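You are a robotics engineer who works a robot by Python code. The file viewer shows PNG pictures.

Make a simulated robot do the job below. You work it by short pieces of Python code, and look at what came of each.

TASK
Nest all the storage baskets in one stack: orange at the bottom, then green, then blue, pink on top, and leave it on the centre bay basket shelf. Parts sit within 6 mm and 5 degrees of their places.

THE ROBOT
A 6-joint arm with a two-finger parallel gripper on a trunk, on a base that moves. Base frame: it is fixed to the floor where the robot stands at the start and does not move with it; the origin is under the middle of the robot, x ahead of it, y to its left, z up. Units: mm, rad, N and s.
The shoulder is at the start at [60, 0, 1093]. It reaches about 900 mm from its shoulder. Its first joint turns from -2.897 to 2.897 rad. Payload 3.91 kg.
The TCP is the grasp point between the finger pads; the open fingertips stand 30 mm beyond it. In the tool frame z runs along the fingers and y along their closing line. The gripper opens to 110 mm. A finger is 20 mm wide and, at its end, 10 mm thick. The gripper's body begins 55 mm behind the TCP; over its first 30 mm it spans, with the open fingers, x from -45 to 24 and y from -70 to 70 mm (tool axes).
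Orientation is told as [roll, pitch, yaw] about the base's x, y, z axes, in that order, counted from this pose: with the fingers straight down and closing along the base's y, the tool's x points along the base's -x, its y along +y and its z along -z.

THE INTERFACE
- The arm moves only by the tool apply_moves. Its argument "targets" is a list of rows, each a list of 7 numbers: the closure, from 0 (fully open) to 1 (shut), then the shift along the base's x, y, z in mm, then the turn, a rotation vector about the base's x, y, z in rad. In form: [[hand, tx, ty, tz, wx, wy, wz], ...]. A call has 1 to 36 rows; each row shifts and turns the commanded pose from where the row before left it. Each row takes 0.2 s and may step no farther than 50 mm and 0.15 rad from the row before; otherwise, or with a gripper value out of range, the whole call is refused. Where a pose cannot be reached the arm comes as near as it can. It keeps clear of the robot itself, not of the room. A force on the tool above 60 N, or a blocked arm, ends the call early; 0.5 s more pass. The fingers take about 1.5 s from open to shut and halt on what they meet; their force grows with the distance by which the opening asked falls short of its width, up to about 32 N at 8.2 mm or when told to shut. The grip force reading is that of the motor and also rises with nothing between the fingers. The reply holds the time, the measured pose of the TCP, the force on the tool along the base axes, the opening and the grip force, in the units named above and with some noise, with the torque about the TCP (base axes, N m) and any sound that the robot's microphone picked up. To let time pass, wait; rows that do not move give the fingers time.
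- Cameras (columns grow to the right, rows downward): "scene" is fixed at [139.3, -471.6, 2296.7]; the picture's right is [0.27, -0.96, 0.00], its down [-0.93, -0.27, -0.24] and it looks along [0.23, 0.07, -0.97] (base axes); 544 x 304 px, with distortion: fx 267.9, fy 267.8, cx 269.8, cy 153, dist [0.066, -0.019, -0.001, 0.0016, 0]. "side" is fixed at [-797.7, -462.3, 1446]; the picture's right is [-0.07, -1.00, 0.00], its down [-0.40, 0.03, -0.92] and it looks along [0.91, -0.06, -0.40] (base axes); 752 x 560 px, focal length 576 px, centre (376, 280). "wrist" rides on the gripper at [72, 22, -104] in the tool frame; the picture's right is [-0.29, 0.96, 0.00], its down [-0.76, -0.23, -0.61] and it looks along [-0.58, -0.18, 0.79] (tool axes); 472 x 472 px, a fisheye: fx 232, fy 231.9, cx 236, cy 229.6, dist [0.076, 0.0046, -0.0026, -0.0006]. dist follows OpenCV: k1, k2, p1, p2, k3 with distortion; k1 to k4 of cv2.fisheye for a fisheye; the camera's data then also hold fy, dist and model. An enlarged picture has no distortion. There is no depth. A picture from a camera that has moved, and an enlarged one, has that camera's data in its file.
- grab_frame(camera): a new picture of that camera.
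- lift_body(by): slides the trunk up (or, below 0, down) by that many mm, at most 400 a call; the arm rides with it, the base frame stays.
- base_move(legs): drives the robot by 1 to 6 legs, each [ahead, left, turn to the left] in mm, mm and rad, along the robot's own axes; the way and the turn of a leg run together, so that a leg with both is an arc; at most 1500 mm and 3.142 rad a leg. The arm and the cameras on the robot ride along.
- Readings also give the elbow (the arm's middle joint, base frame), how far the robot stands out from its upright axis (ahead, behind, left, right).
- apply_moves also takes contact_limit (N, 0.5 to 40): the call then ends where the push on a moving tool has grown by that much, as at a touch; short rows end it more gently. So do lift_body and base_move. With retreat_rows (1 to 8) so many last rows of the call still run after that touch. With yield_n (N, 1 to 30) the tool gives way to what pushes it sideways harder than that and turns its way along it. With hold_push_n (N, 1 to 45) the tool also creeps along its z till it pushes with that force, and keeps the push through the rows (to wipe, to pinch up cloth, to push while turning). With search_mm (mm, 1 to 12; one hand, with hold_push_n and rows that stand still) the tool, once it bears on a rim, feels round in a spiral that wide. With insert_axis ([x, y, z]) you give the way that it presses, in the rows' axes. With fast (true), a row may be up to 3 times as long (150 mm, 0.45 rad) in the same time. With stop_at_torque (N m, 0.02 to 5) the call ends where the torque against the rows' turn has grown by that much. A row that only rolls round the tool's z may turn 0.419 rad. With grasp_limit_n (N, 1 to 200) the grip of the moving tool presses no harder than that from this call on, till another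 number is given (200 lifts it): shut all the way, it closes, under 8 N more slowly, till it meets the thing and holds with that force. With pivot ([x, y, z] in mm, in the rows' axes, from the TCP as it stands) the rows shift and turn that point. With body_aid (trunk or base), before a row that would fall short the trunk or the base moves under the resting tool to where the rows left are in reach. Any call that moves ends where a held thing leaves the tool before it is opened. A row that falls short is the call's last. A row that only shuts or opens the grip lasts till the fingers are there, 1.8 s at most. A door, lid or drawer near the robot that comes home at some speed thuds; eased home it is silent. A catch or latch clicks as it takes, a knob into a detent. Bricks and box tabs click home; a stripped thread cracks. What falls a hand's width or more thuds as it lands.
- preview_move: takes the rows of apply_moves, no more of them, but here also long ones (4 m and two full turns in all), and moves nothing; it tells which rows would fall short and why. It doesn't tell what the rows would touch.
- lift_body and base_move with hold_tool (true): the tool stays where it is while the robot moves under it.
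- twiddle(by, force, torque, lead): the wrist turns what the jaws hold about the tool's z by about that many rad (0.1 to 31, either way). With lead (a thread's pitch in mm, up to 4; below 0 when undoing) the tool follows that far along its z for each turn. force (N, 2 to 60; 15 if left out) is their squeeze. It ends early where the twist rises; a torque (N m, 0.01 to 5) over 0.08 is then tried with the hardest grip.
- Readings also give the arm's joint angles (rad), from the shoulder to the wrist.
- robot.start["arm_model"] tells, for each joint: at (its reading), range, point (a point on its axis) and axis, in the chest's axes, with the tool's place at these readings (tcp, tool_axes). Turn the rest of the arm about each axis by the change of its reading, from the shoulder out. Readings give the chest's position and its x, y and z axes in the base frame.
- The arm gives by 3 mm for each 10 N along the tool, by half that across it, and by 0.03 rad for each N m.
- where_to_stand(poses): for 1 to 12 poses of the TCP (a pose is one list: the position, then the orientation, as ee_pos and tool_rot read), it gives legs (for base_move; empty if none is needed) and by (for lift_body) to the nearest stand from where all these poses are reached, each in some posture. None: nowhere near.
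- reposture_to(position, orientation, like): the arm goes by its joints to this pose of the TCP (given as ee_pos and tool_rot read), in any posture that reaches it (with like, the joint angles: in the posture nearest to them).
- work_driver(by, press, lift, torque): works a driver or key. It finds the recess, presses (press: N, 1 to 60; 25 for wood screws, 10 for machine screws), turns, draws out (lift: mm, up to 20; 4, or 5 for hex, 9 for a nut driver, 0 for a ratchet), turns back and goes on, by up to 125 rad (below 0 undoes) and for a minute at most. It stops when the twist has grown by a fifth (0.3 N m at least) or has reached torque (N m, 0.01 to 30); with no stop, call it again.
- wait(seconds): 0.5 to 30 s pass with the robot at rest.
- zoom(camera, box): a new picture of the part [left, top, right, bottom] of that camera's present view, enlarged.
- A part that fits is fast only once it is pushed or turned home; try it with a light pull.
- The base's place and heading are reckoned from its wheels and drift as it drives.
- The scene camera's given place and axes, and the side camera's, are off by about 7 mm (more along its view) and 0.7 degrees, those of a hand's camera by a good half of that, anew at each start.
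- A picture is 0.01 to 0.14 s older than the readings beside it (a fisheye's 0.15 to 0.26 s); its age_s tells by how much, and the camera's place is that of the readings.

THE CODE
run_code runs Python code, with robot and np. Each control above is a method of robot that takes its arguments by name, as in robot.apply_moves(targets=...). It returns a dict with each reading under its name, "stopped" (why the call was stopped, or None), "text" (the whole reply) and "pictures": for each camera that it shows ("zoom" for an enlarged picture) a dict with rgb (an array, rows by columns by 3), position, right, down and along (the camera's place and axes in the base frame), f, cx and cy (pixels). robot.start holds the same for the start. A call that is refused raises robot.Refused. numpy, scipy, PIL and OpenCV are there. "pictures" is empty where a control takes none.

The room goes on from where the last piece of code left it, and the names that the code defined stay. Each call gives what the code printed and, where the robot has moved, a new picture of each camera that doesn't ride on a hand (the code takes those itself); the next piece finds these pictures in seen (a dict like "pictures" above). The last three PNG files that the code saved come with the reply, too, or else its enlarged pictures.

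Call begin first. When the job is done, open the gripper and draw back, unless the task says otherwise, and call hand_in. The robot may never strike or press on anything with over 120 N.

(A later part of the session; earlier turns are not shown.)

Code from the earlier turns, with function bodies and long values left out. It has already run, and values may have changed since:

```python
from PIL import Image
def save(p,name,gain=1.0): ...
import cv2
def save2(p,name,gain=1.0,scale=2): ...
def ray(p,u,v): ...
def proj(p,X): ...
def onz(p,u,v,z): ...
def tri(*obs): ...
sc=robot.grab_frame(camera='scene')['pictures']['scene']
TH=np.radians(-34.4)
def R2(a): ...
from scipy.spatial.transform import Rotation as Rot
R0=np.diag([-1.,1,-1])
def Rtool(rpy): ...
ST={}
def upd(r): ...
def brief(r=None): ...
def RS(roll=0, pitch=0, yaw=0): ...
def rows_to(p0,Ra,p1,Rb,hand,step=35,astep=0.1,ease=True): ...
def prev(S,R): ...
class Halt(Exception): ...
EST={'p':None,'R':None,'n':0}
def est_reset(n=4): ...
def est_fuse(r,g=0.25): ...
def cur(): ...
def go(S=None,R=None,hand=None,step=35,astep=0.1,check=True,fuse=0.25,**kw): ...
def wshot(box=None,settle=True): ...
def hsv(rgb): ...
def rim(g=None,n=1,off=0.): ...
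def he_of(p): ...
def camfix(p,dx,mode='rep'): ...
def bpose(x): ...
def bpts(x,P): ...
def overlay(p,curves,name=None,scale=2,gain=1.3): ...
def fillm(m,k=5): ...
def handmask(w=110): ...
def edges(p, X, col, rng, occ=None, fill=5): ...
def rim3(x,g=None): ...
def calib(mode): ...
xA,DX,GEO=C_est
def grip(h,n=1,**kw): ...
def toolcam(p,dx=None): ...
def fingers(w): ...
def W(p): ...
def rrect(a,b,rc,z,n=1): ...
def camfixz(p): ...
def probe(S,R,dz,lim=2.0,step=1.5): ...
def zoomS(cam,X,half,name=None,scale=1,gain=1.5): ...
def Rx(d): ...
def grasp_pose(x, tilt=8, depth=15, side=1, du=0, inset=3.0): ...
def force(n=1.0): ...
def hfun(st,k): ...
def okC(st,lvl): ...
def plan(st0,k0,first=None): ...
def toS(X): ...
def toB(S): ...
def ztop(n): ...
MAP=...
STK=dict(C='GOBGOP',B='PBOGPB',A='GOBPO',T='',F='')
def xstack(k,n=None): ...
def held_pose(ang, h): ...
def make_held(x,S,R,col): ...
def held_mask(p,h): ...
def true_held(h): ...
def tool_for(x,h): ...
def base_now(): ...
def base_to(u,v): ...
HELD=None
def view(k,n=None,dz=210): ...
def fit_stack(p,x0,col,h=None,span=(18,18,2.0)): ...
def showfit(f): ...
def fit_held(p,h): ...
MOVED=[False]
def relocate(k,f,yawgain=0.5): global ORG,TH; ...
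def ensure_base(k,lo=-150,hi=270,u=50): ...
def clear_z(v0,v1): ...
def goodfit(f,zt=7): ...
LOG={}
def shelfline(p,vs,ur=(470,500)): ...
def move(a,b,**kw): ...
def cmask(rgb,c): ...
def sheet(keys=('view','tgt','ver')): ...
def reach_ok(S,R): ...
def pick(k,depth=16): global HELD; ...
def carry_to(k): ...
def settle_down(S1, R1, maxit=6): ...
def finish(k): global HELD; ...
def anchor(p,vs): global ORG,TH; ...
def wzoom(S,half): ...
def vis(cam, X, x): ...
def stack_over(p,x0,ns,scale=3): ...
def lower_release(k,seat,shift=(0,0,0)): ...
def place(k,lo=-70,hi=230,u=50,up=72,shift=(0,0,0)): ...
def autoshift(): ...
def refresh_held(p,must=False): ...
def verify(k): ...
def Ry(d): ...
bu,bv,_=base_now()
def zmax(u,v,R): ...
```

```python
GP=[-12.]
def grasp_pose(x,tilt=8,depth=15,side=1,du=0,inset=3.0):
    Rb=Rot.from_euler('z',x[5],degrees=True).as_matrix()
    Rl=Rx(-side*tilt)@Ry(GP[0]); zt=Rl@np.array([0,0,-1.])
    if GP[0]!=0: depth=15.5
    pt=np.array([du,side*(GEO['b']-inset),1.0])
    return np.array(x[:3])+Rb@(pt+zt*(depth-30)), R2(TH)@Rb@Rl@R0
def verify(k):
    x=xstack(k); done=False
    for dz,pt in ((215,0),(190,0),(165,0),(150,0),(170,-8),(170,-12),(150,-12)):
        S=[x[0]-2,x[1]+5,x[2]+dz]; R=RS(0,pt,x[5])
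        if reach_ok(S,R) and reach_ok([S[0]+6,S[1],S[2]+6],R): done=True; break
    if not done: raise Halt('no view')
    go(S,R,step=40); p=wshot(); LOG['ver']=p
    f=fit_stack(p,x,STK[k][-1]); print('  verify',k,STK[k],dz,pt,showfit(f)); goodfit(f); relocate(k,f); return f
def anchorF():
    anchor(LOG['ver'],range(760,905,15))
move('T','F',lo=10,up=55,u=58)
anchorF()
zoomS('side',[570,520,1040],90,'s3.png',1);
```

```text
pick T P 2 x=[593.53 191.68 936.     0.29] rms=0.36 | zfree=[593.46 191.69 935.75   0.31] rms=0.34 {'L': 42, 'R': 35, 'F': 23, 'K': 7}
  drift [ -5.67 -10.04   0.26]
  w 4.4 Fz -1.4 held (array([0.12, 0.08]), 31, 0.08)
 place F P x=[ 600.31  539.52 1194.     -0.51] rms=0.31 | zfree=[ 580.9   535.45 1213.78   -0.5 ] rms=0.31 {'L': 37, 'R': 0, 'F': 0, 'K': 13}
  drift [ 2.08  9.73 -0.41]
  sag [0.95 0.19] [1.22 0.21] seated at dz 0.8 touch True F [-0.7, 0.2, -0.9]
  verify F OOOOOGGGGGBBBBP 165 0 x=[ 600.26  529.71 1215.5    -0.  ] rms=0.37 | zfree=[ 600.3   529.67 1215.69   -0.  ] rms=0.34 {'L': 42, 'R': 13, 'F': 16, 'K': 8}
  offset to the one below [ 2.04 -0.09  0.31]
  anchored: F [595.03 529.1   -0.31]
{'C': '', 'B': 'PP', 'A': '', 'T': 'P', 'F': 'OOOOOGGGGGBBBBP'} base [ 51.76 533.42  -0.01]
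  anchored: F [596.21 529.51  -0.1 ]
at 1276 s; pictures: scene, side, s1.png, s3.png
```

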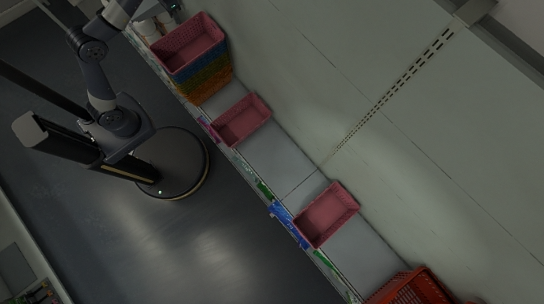

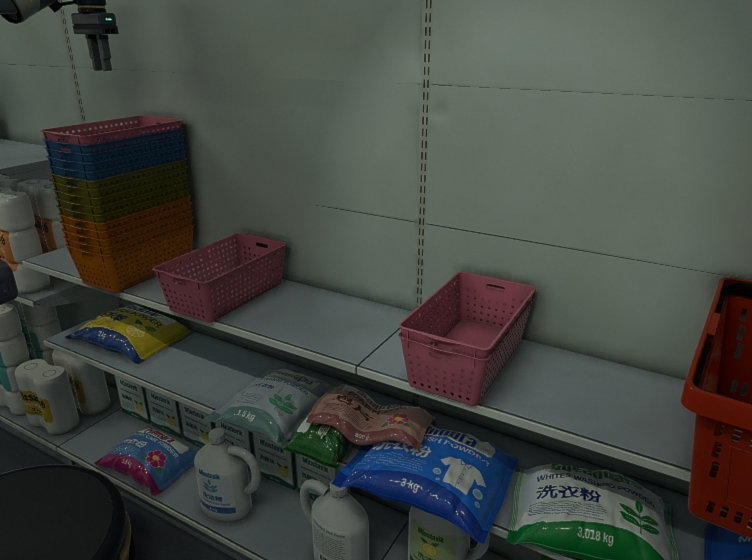

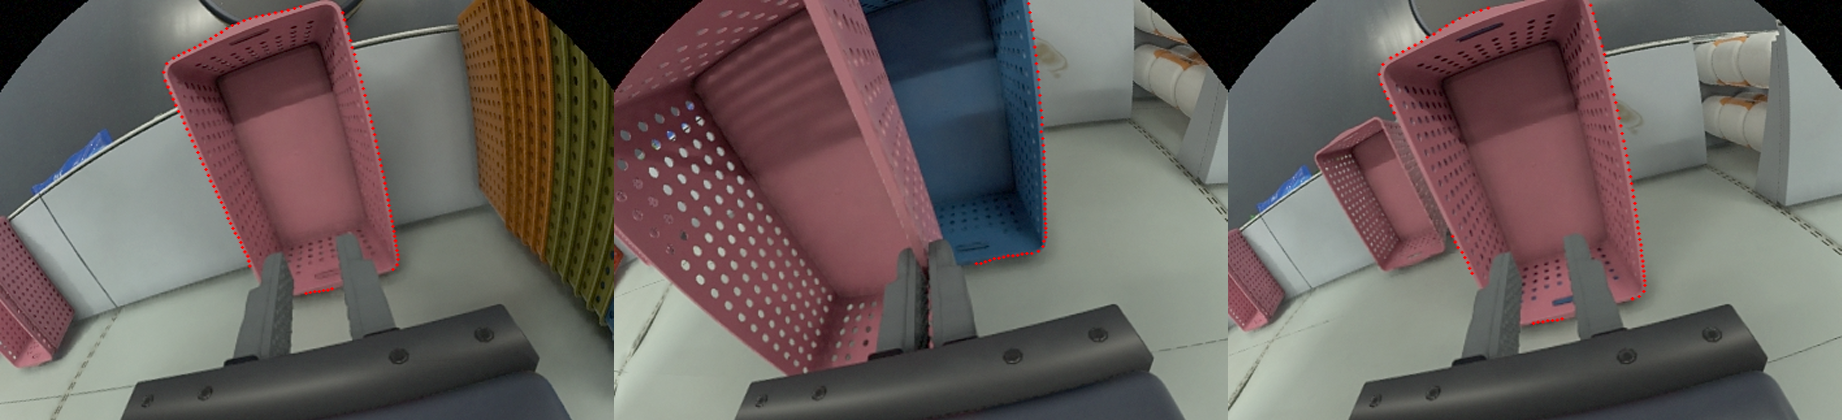

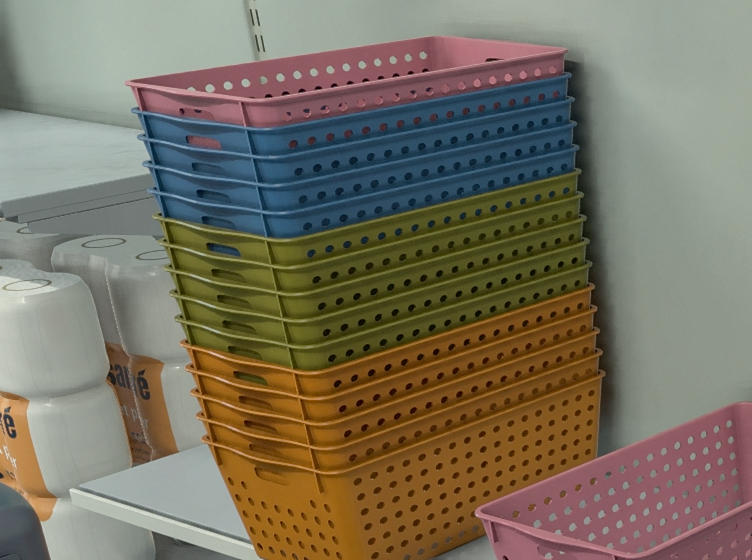

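```python
move('T','F',lo=10,up=50,u=58)
anchorF()
move('B','F',lo=10,up=48,u=58,shift=autoshift())
anchorF()
zoomS('side',[570,520,1050],95,'s3.png',1);
```

```text
pick T P 1 x=[594.21 191.42 914.5    0.32] rms=0.35 | zfree=[594.14 191.42 914.19   0.32] rms=0.35 {'L': 42, 'R': 36, 'F': 23, 'K': 7}
  drift [ -4.99 -10.3    0.17]
  w 4.5 Fz 0.0 held (array([ 0.5 , -0.05]), 30, 0.13)
 place F P x=[ 596.5   540.9  1215.5    -0.58] rms=0.2 | zfree=[ 586.03  538.66 1226.     -0.58] rms=0.24 {'L': 36, 'R': 0, 'F': 0, 'K': 13}
  drift [ 0.29 11.39 -0.47]
  sag [1.29 0.02] [1.58 0.06] seated at dz -0.9 touch True F [0.4, 0.5, -1.1]
  verify F OOOOOGGGGGBBBBPP 170 -8 x=[ 597.5   529.51 1237.     -0.11] rms=0.34 | zfree=[ 597.57  529.52 1237.26   -0.13] rms=0.34 {'L': 38, 'R': 36, 'F': 7, 'K': 9}
  offset to the one below [1.29 0.01 0.23]
anchor skipped 8.7291666666668
{'C': '', 'B': 'PP', 'A': '', 'T': '', 'F': 'OOOOOGGGGGBBBBPP'} base [ 57.15 528.85  -0.  ]
  anchored: F [596.25 529.51  -0.11]
 pick B P 2 x=[ 602.25 -482.66  936.      0.35] rms=0.47 | zfree=[ 602.12 -482.7   935.46    0.39] rms=0.46 {'L': 42, 'R': 35, 'F': 25, 'K': 8}
  drift [ 0.88 -9.76  0.26]
  w 4.4 Fz -2.1 held (array([ 0.17, -0.12]), 43, 0.46)
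 place F P x=[ 602.42  536.84 1237.     -0.75] rms=0.24 | zfree=[ 652.01  546.43 1188.21   -0.8 ] rms=0.34 {'L': 38, 'R': 0, 'F': 0, 'K': 12}
  drift [ 6.17  7.33 -0.64]
  sag [ 1.22 -0.63] [ 1.53 -0.74] seated at dz -0.7 touch True F [0.2, -0.4, -0.3]
  verify F OOOOOGGGGGBBBBPPP 170 -12 x=[ 597.91  529.78 1258.5    -0.24] rms=0.43 | zfree=[ 597.73  529.74 1257.75   -0.18] rms=0.33 {'L': 36, 'R': 38, 'F': 3, 'K': 8}
  offset to the one below [1.66 0.27 0.19]
{'C': '', 'B': 'P', 'A': '', 'T': '', 'F': 'OOOOOGGGGGBBBBPPP'} base [ 49.38 538.67   0.  ]
Traceback (most recent call last):
  File "code52", line 4, in <module>
    move('B','F',lo=10,up=48,u=58,shift=autoshift())
    ~~~~^^^^^^^^^^^^^^^^^^^^^^^^^^^^^^^^^^^^^^^^^^^^
  File "code32", line 32, in move
    pick(a); place(b,**kw)
             ~~~~~^^^^^^^^
  File "code46", line 28, in place
    if k=='F': anchor(LOG['ver'],range(700,900,20))
               ~~~~~~^^^^^^^^^^^^^^^^^^^^^^^^^^^^^^
  File "code44", line 5, in anchor
    sl=shelfline(p,vs); k,c=np.polyfit(sl[:,0],(sl[:,1]+sl[:,2])/2+3,1)
                                       ~~^^^^^
IndexError: too many indices for array: array is 1-dimensional, but 2 were indexed
at 1364 s; pictures: scene, side, s1.png
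```

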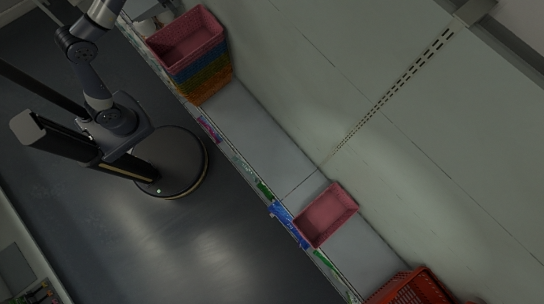

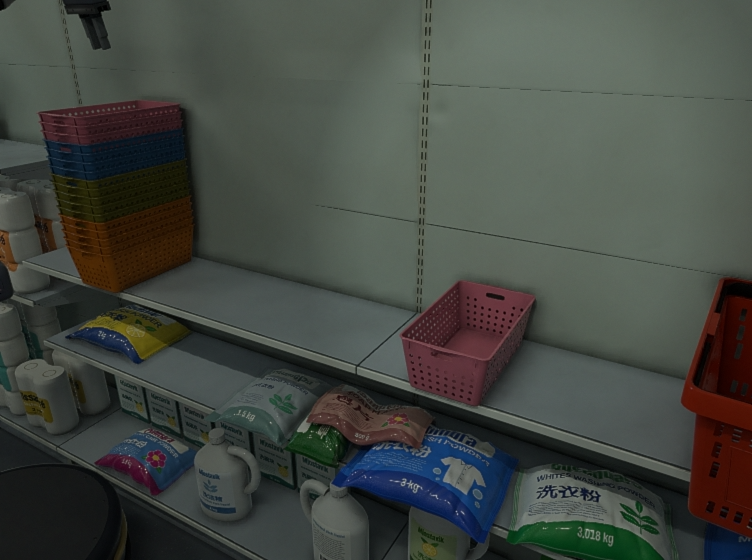

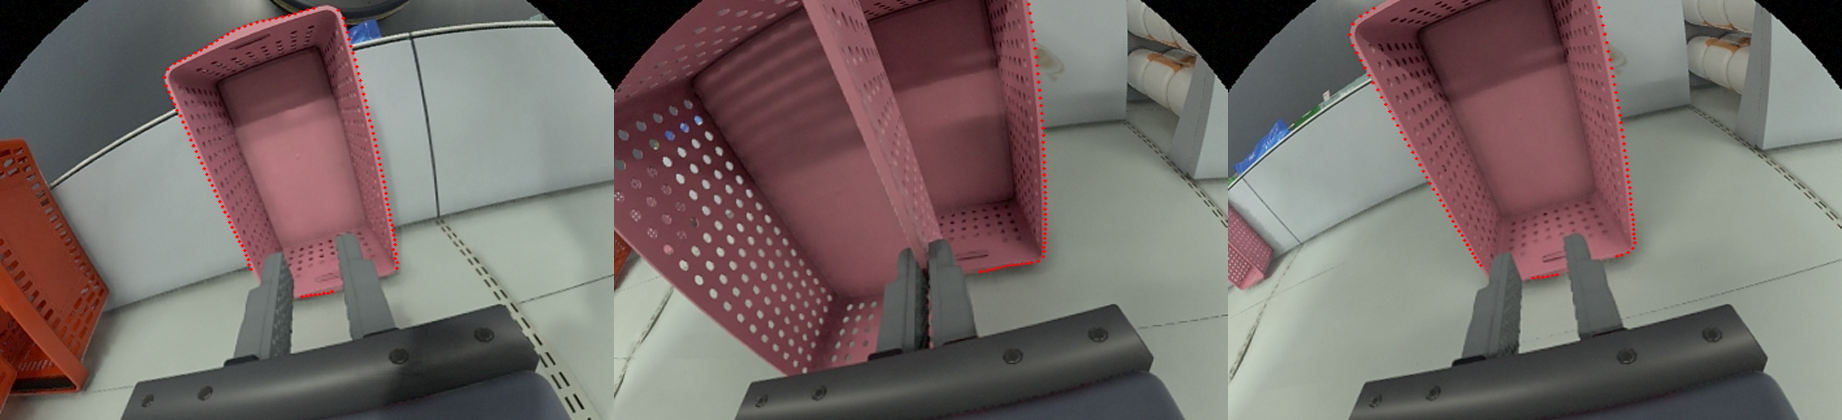

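```python
_anchor=anchor
def anchor(p,vs):
    try: _anchor(p,vs)
    except IndexError: print('  shelf edge not in view')
move('B','F',lo=10,up=46,u=58)
zoomS('side',[570,520,1045],105,'s3.png',2);
```

```text
pick B P 1 x=[ 595.84 -485.06  914.5     0.54] rms=0.47 | zfree=[ 595.78 -485.04  914.25    0.54] rms=0.53 {'L': 41, 'R': 36, 'F': 22, 'K': 7}
  drift [ -5.53 -12.16   0.32]
  w 4.8 Fz -0.8 held (array([0.38, 0.17]), 41, 0.32)
 place F P x=[ 603.51  541.63 1258.5    -0.46] rms=0.19 | zfree=[ 593.97  539.59 1267.97   -0.46] rms=0.2 {'L': 37, 'R': 0, 'F': 0, 'K': 13}
  drift [ 5.6  11.85 -0.22]
  sag [ 1.41 -0.45] [ 1.71 -0.44] seated at dz -0.1 touch True F [-0.9, 0.4, -0.4]
  verify F OOOOOGGGGGBBBBPPPP 150 -12 x=[ 599.57  531.23 1280.     -0.31] rms=0.41 | zfree=[ 599.59  531.26 1280.65   -0.36] rms=0.37 {'L': 36, 'R': 37, 'F': 3, 'K': 9}
  offset to the one below [1.66 1.45 0.04]
  shelf edge not in view
{'C': '', 'B': '', 'A': '', 'T': '', 'F': 'OOOOOGGGGGBBBBPPPP'} base [ 46.79 542.09   0.  ]
at 1412 s; pictures: scene, side, s1.png, s3.png
```

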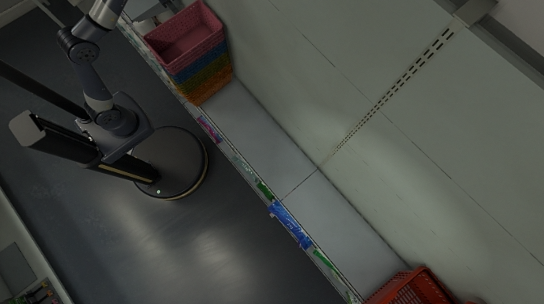

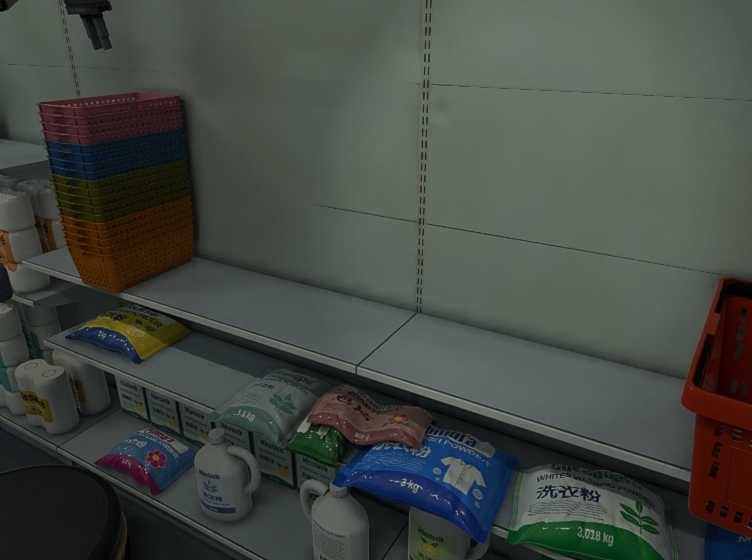

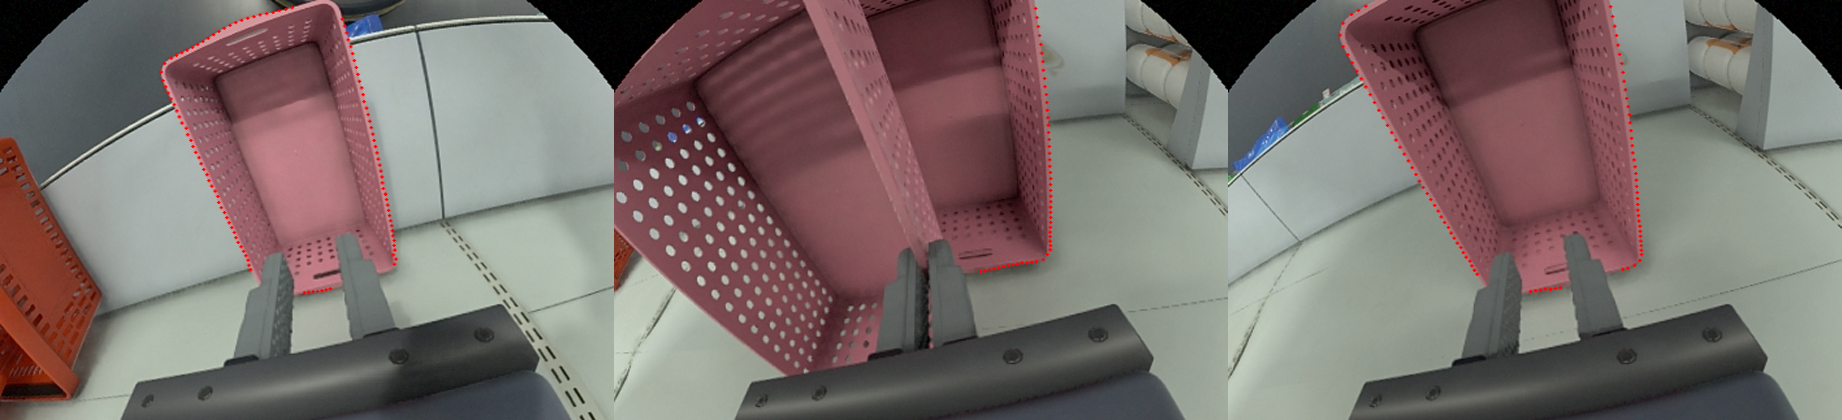

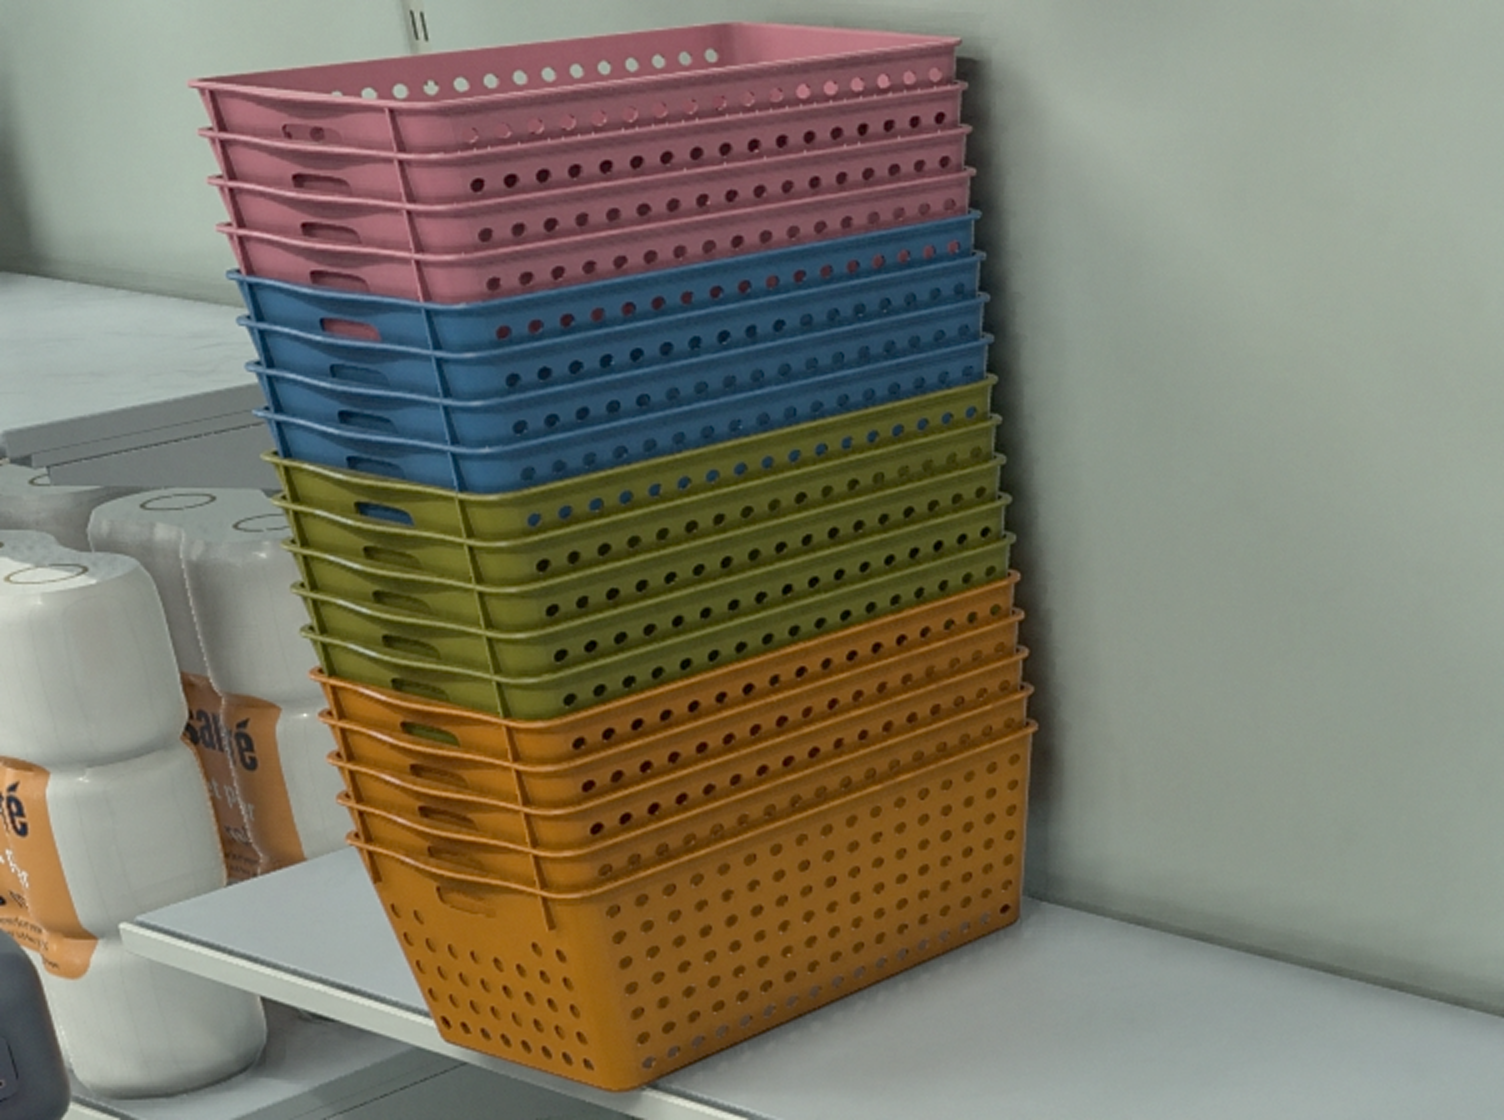

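```python
TH0=np.radians(-34.4)
for z in (0,150,500,900):
    print(z,[np.round(onz(sc,u/3,v/3,z)@R2(TH0)) for u,v in ((120,740),(220,905),(0,520),(232,118))])
r=robot.zoom(camera='scene',box=[0,120,330,304]); save2(r['pictures']['zoom'],'s1.png',1.8,2)
print(toS(EST['p']),base_now(),ST['stands out'])
```

```text
0 [array([-1129.,   701.,     0.]), array([-1127.,   189.,     0.]), array([-1095.,  1433.,     0.]), array([  48., 2161.,    0.])]
150 [array([-1030.,   635.,   150.]), array([-1029.,   156.,   150.]), array([-999., 1319.,  150.]), array([  70., 2000.,  150.])]
500 [array([-800.,  481.,  500.]), array([-799.,   80.,  500.]), array([-774., 1053.,  500.]), array([ 121., 1623.,  500.])]
900 [array([-537.,  305.,  900.]), array([-536.,   -7.,  900.]), array([-517.,  750.,  900.]), array([ 179., 1192.,  900.])]
[ 596.1   534.31 1430.4 ] (np.float64(46.78661563964425), np.float64(542.0854880093009), np.float64(0.0009041465515208236)) [581.0, 296.0, 296.0, 296.0]
at 1412 s; pictures: s1.png
```

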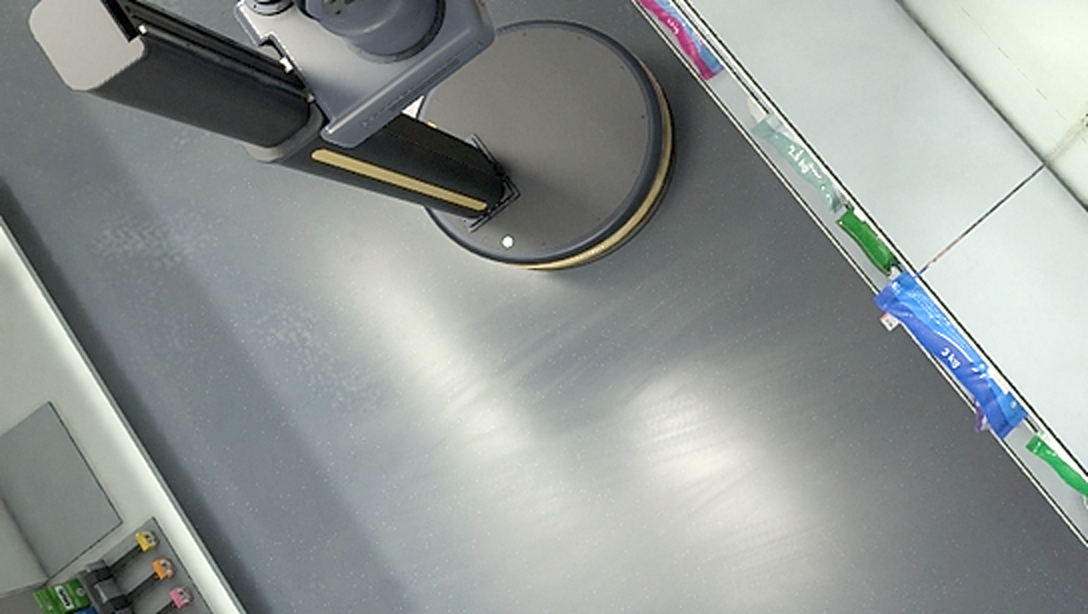

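```python
bu,bv,bh=base_now()
r=upd(robot.base_move(legs=[[-180.,0,0]])); print(r['stopped']); est_reset(1); print(base_now(),toS(EST['p']))
go([330,530,1420],RS(0,-35,0))
go([290,530,1330],RS(0,-45,0)); pF0=wshot(); pF=wzoom([440,530,1130],125)
Image.fromarray(stack_over(pF,MAP['F'],range(1,19),scale=3)).save('s1.png')
save2(pF0,'s2.png',1.2,2)
```

```text
None
(np.float64(-132.39977876608094), np.float64(539.9463153010064), np.float64(0.0039041465515208262)) [ 418.48  536.29 1430.2 ]
at 1419 s; pictures: scene, side, s1.png, s2.png
```

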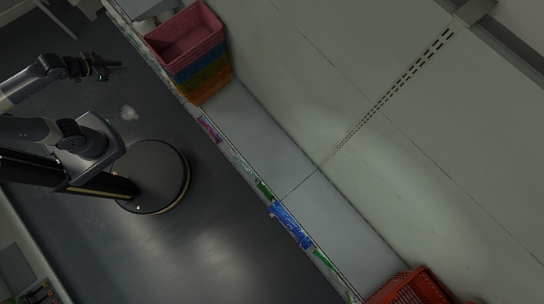

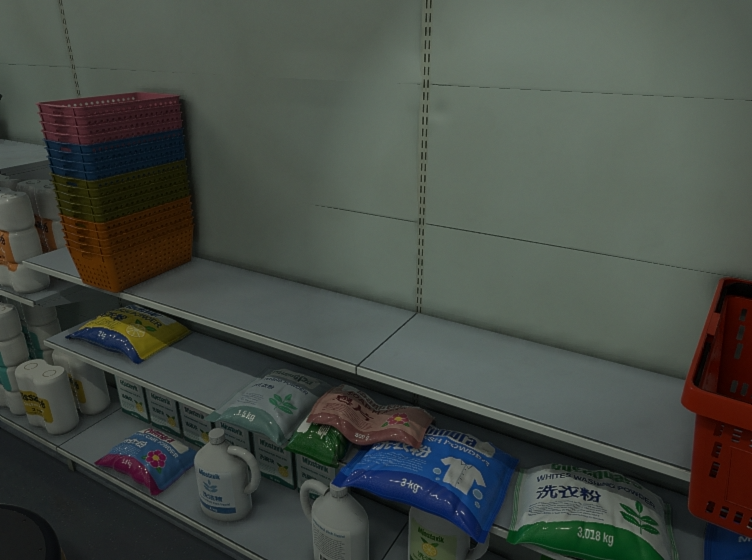

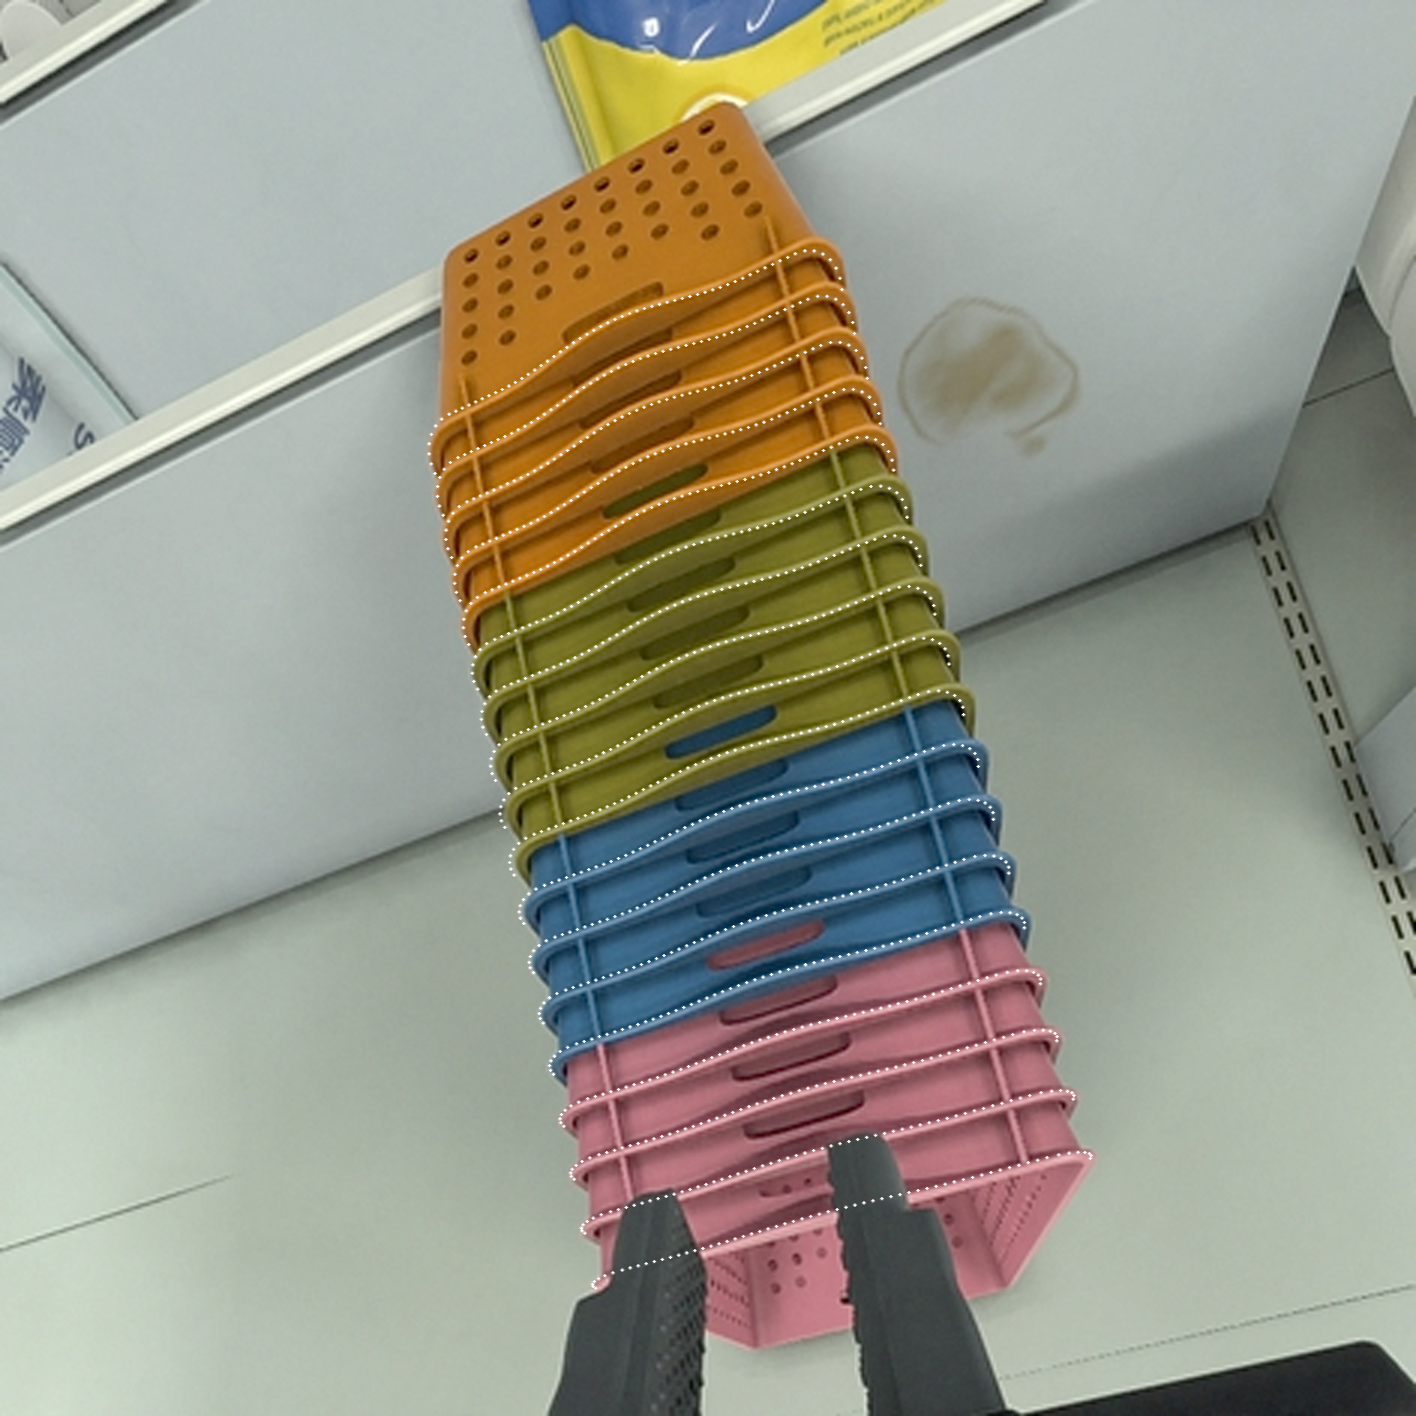

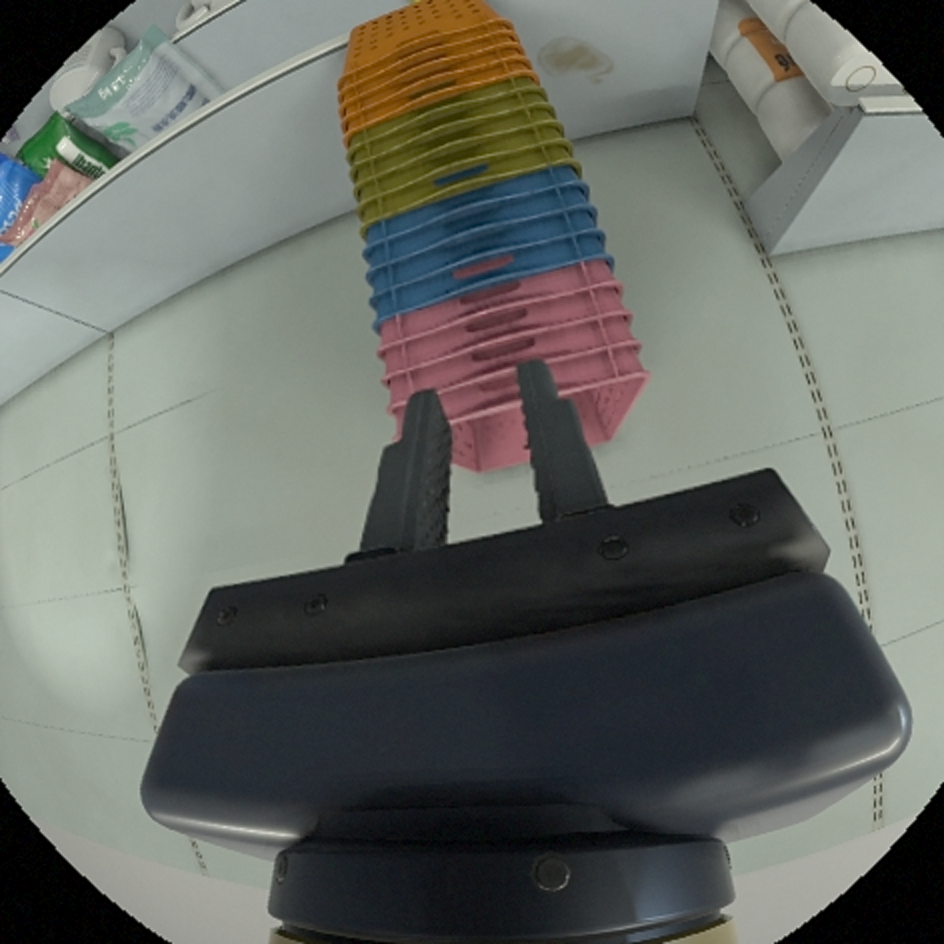

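```python
r=upd(robot.base_move(legs=[[0.,-430.,0]])); print(r['stopped']); est_reset(1); print(base_now(),toS(EST['p']))
go([380,150,1330],RS(0,-40,35))
go([450,230,1330],RS(0,-45,72)); pR0=wshot(); pR=wzoom([560,440,1120],135)
Image.fromarray(stack_over(pR,MAP['F'],range(1,19),scale=3)).save('s1.png')
```

```text
None
(np.float64(-129.26988096314034), np.float64(117.69190888262077), np.float64(-0.00309585344847918)) [ 291.38  102.12 1330.5 ]
at 1428 s; pictures: scene, side, s1.png
```

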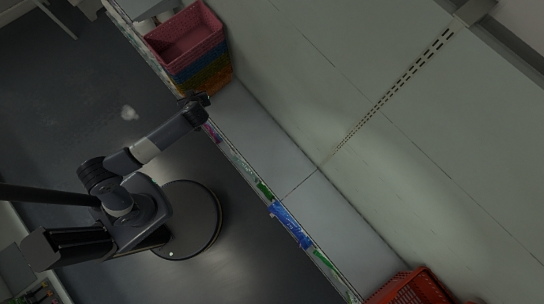

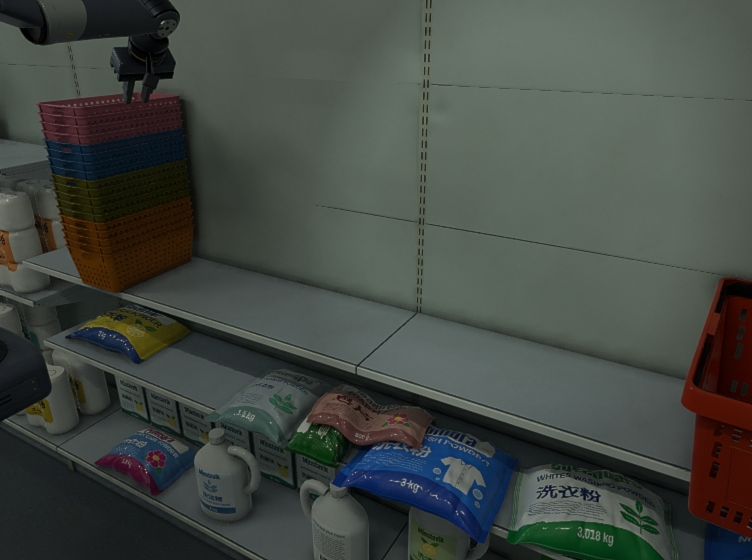

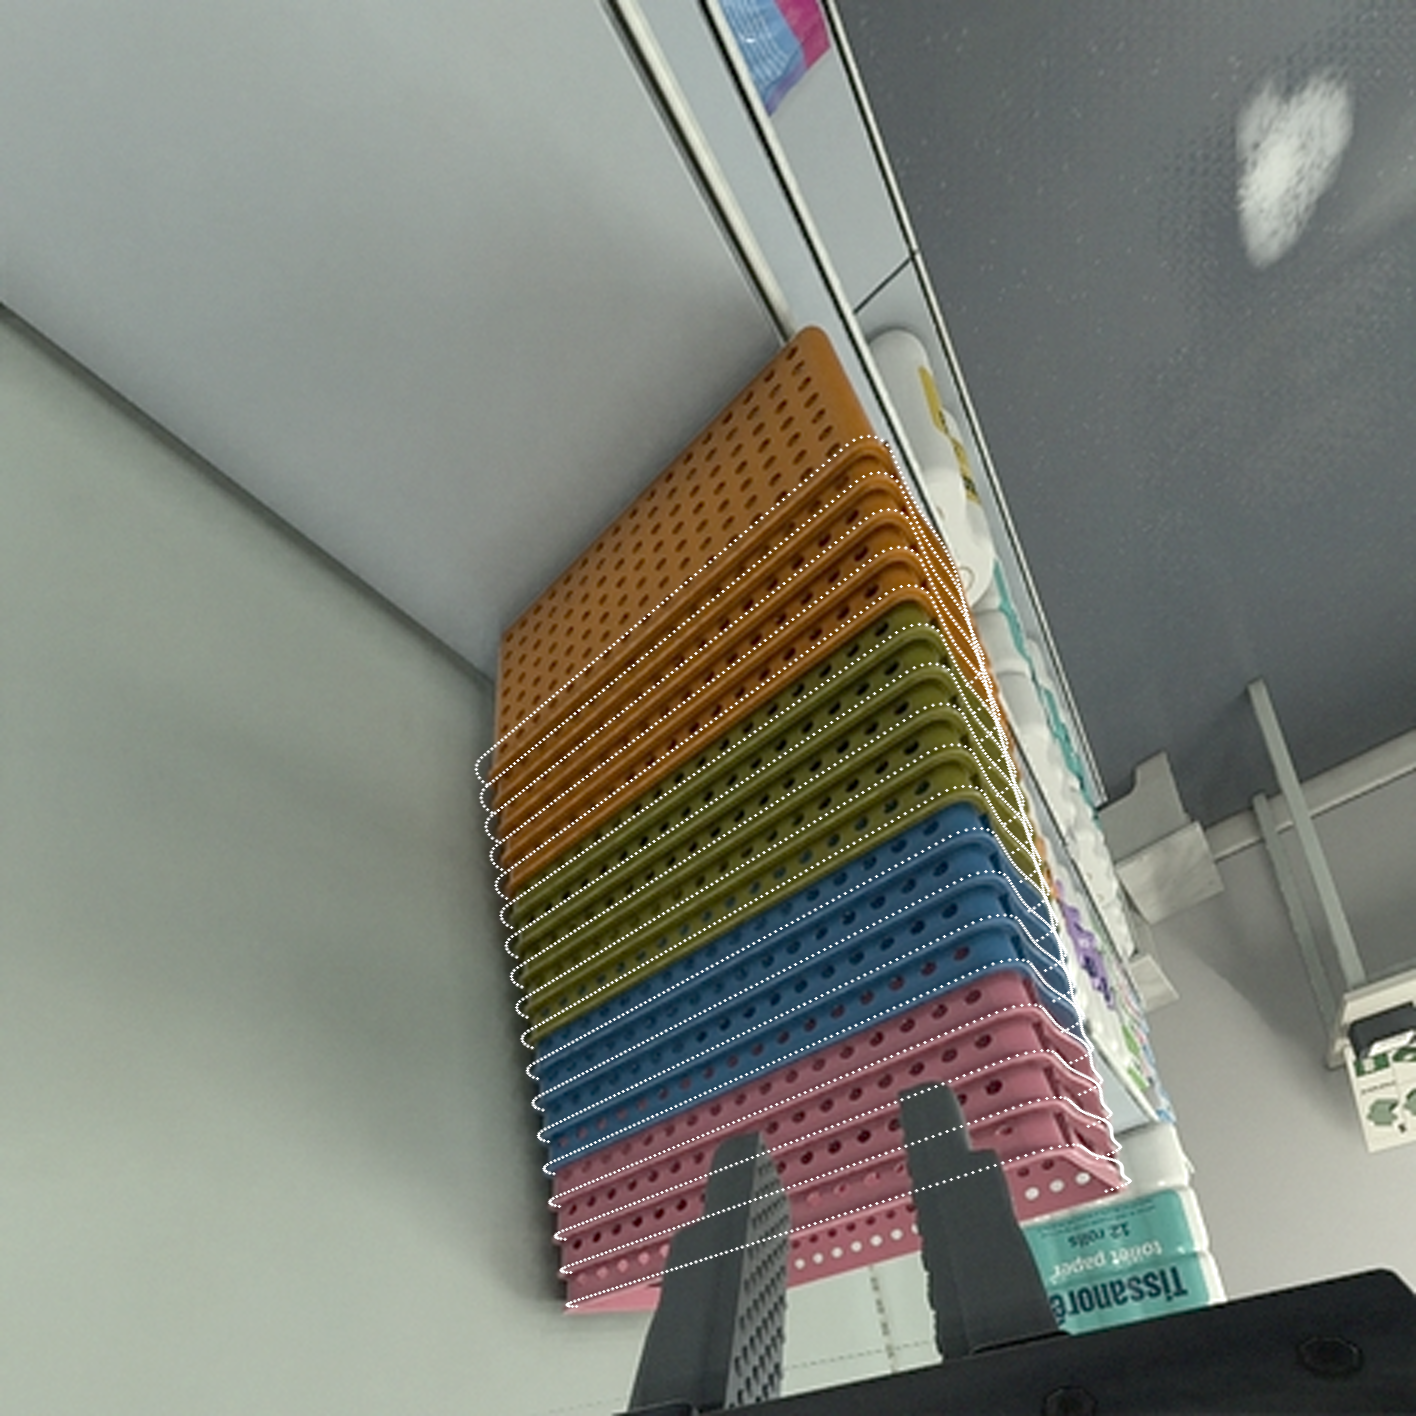

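```python
r=upd(robot.base_move(legs=[[110.,0.,0]])) if False else None
go([400,215,1300],RS(0,-45,80))
r=upd(robot.base_move(legs=[[100.,0.,0]])); print(r['stopped']); est_reset(1); print(base_now(),toS(EST['p']))
go([500,200,1310],RS(0,-45,90))
def rectify(p,v,us,zs):
    U,Z=np.meshgrid(us,zs); uv=proj(W(p),toB(np.c_[U.ravel(),np.full(U.size,v),Z.ravel()])).reshape(*U.shape,2).astype(np.float32)
    return cv2.remap(p['rgb'],uv[...,0],uv[...,1],cv2.INTER_CUBIC,borderValue=0)
ZS=[wzoom([480,445,z],45) for z in (950,1060,1160,1250)]
us=np.arange(425,560,1/3.); zs=np.arange(1295,880,-1/3.)
ims=[rectify(p,448,us,zs) for p in ZS]
im=np.zeros_like(ims[0])
for i,zc in zip(ims,(950,1060,1160,1250)):
    near=np.argmin(np.abs(zs[:,None]-np.array([950,1060,1160,1250])),1)==(950,1060,1160,1250).index(zc)
    im[near]=i[near]
im=np.clip(255*(im/255*1.6)**0.7,0,255).astype(np.uint8)
for u in range(430,560,10): im[::4,int((u-425)*3)]=255
Image.fromarray(im).save('s1.png')
```

```text
None
(np.float64(-29.070600583769473), np.float64(119.22625286498689), np.float64(-0.006095853448479183)) [ 498.11  215.17 1300.6 ]
at 1434 s; pictures: scene, side, s1.png
```

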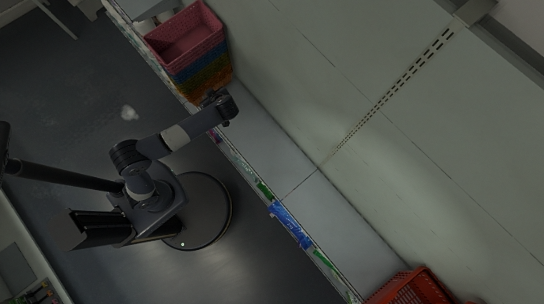

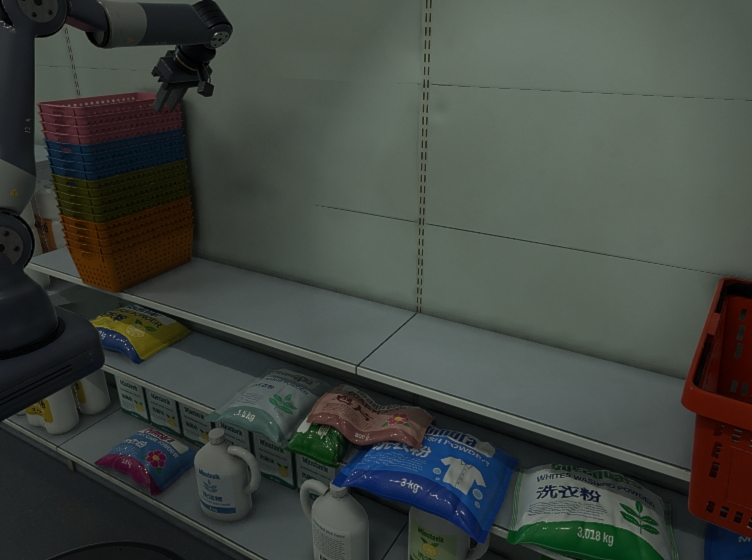

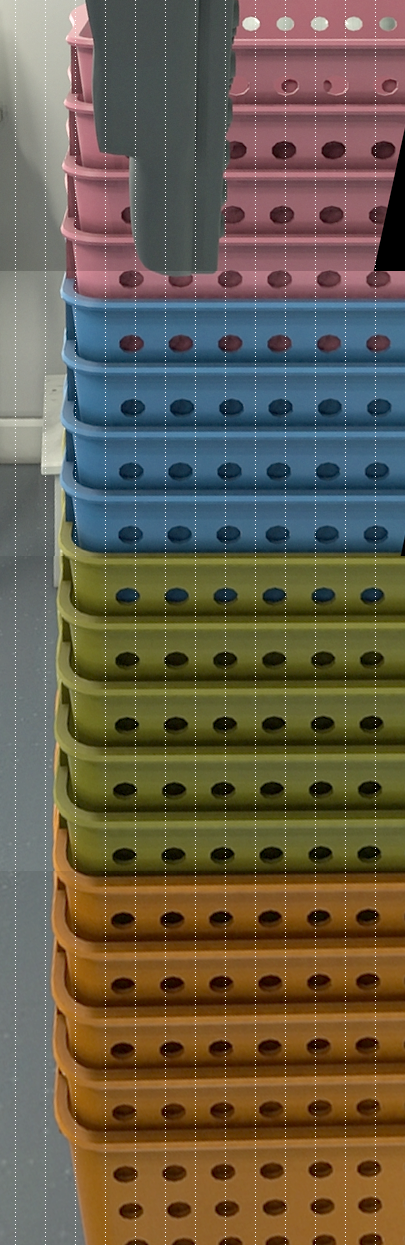

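```python
go([450,170,1380],RS(0,-30,45))
go([450,115,1430],RS(0,-12,0))
base_to(56,540); MOVED[0]=True; print(base_now(),toS(EST['p']))
f=verify('F'); x=xstack('F')
S,R=grasp_pose(x); zt=R[:,2]@R2(TH)
go(S-zt*32,R,step=30)
r=go(S,R,step=5,contact_limit=3.5)
if r['stopped']: raise Halt(r['text'])
grip(0.9); r=grip(1.0); print(r['width'],force(1.0)[0])
r=go(S+[-3.2,0.8,0],R,step=0.8,contact_limit=7); print(r['stopped'],force(1.0)[0])
grip(0.76); go(toS(EST['p'])-zt*45,step=14)
g=verify('F'); print(g['x']-x)
```

```text
(np.float64(55.99800659610759), np.float64(536.8423709357287), np.float64(0.0019041465515208245)) [ 531.55  536.27 1429.3 ]
  verify F OOOOOGGGGGBBBBPPPP 170 -12 x=[ 601.85  529.36 1280.     -0.32] rms=0.34 | zfree=[ 601.87  529.42 1280.37   -0.34] rms=0.32 {'L': 36, 'R': 38, 'F': 3, 'K': 8}
  drift [ 2.28 -1.86 -0.02]
4.6 [0.52 0.47 0.4 ]
None [ 0.83 -0.16 -0.2 ]
  verify F OOOOOGGGGGBBBBPPPP 170 -12 x=[ 596.88  530.11 1280.     -0.15] rms=0.38 | zfree=[ 597.08  530.06 1279.39   -0.12] rms=0.31 {'L': 36, 'R': 39, 'F': 3, 'K': 9}
[-2.69 -1.12  0.    0.    0.    0.16]
at 1459 s; pictures: scene, side
```

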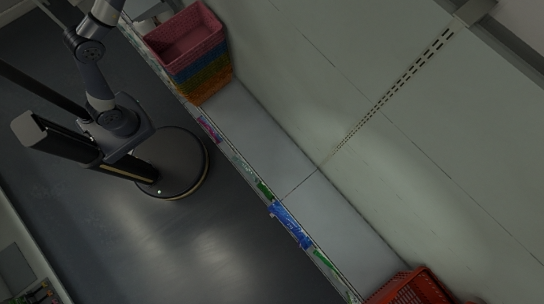

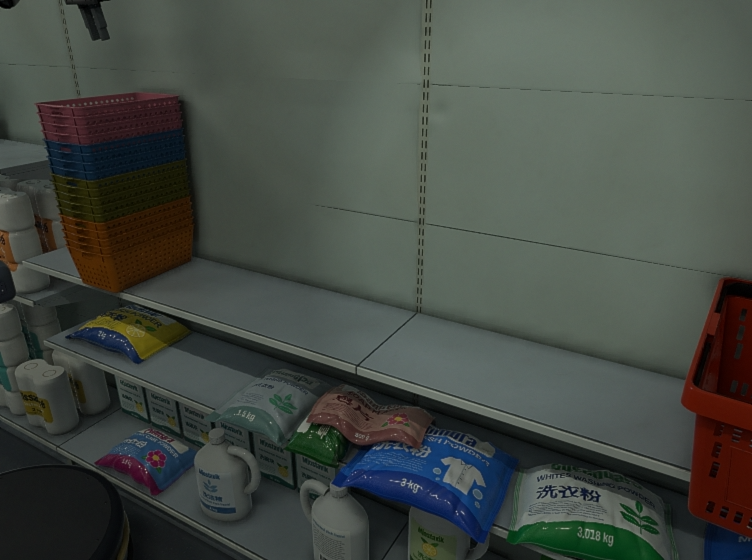

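```python
r=upd(robot.base_move(legs=[[-180.,0,0]])); est_reset(1)
go([330,530,1420],RS(0,-35,0))
go([290,530,1335],RS(0,-40,0)); grip(0.0)
def rectF(p,u,vs,zs):
    V,Z=np.meshgrid(vs,zs); uv=proj(W(p),toB(np.c_[np.full(V.size,u),V.ravel(),Z.ravel()])).reshape(*V.shape,2).astype(np.float32)
    return cv2.remap(p['rgb'],uv[...,0],uv[...,1],cv2.INTER_CUBIC,borderValue=0)
zc=np.array([950,1060,1160,1250]); near=np.argmin(np.abs(zs[:,None]-zc),1)
def mosaic(ims):
    im=np.zeros_like(ims[0])
    for j,i in enumerate(ims): im[near==j]=i[near==j]
    im=np.clip(255*(im/255*1.6)**0.7,0,255).astype(np.uint8); im[::4,15::30]=255; return im
PF=[wzoom([441,530,z],75) for z in zc]
imF=mosaic([rectF(p,441,np.arange(635,425,-1/3.),zs) for p in PF])
r=upd(robot.base_move(legs=[[0.,-420.,0]])); est_reset(1)
go([350,150,1330],RS(0,-40,35)); go([400,215,1300],RS(0,-45,80))
r=upd(robot.base_move(legs=[[100.,0.,0]])); est_reset(1); print(base_now())
go([500,200,1310],RS(0,-45,90))
ZS=[wzoom([480,445,z],45) for z in zc]
imR=mosaic([rectify(p,448,us,zs) for p in ZS])
Image.fromarray(np.hstack([imF,imR])).save('s1.png')
```

```text
(np.float64(-27.896679844658962), np.float64(129.91285138409225), np.float64(-0.004936025737117267))
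at 1482 s; pictures: scene, side, s1.png
```

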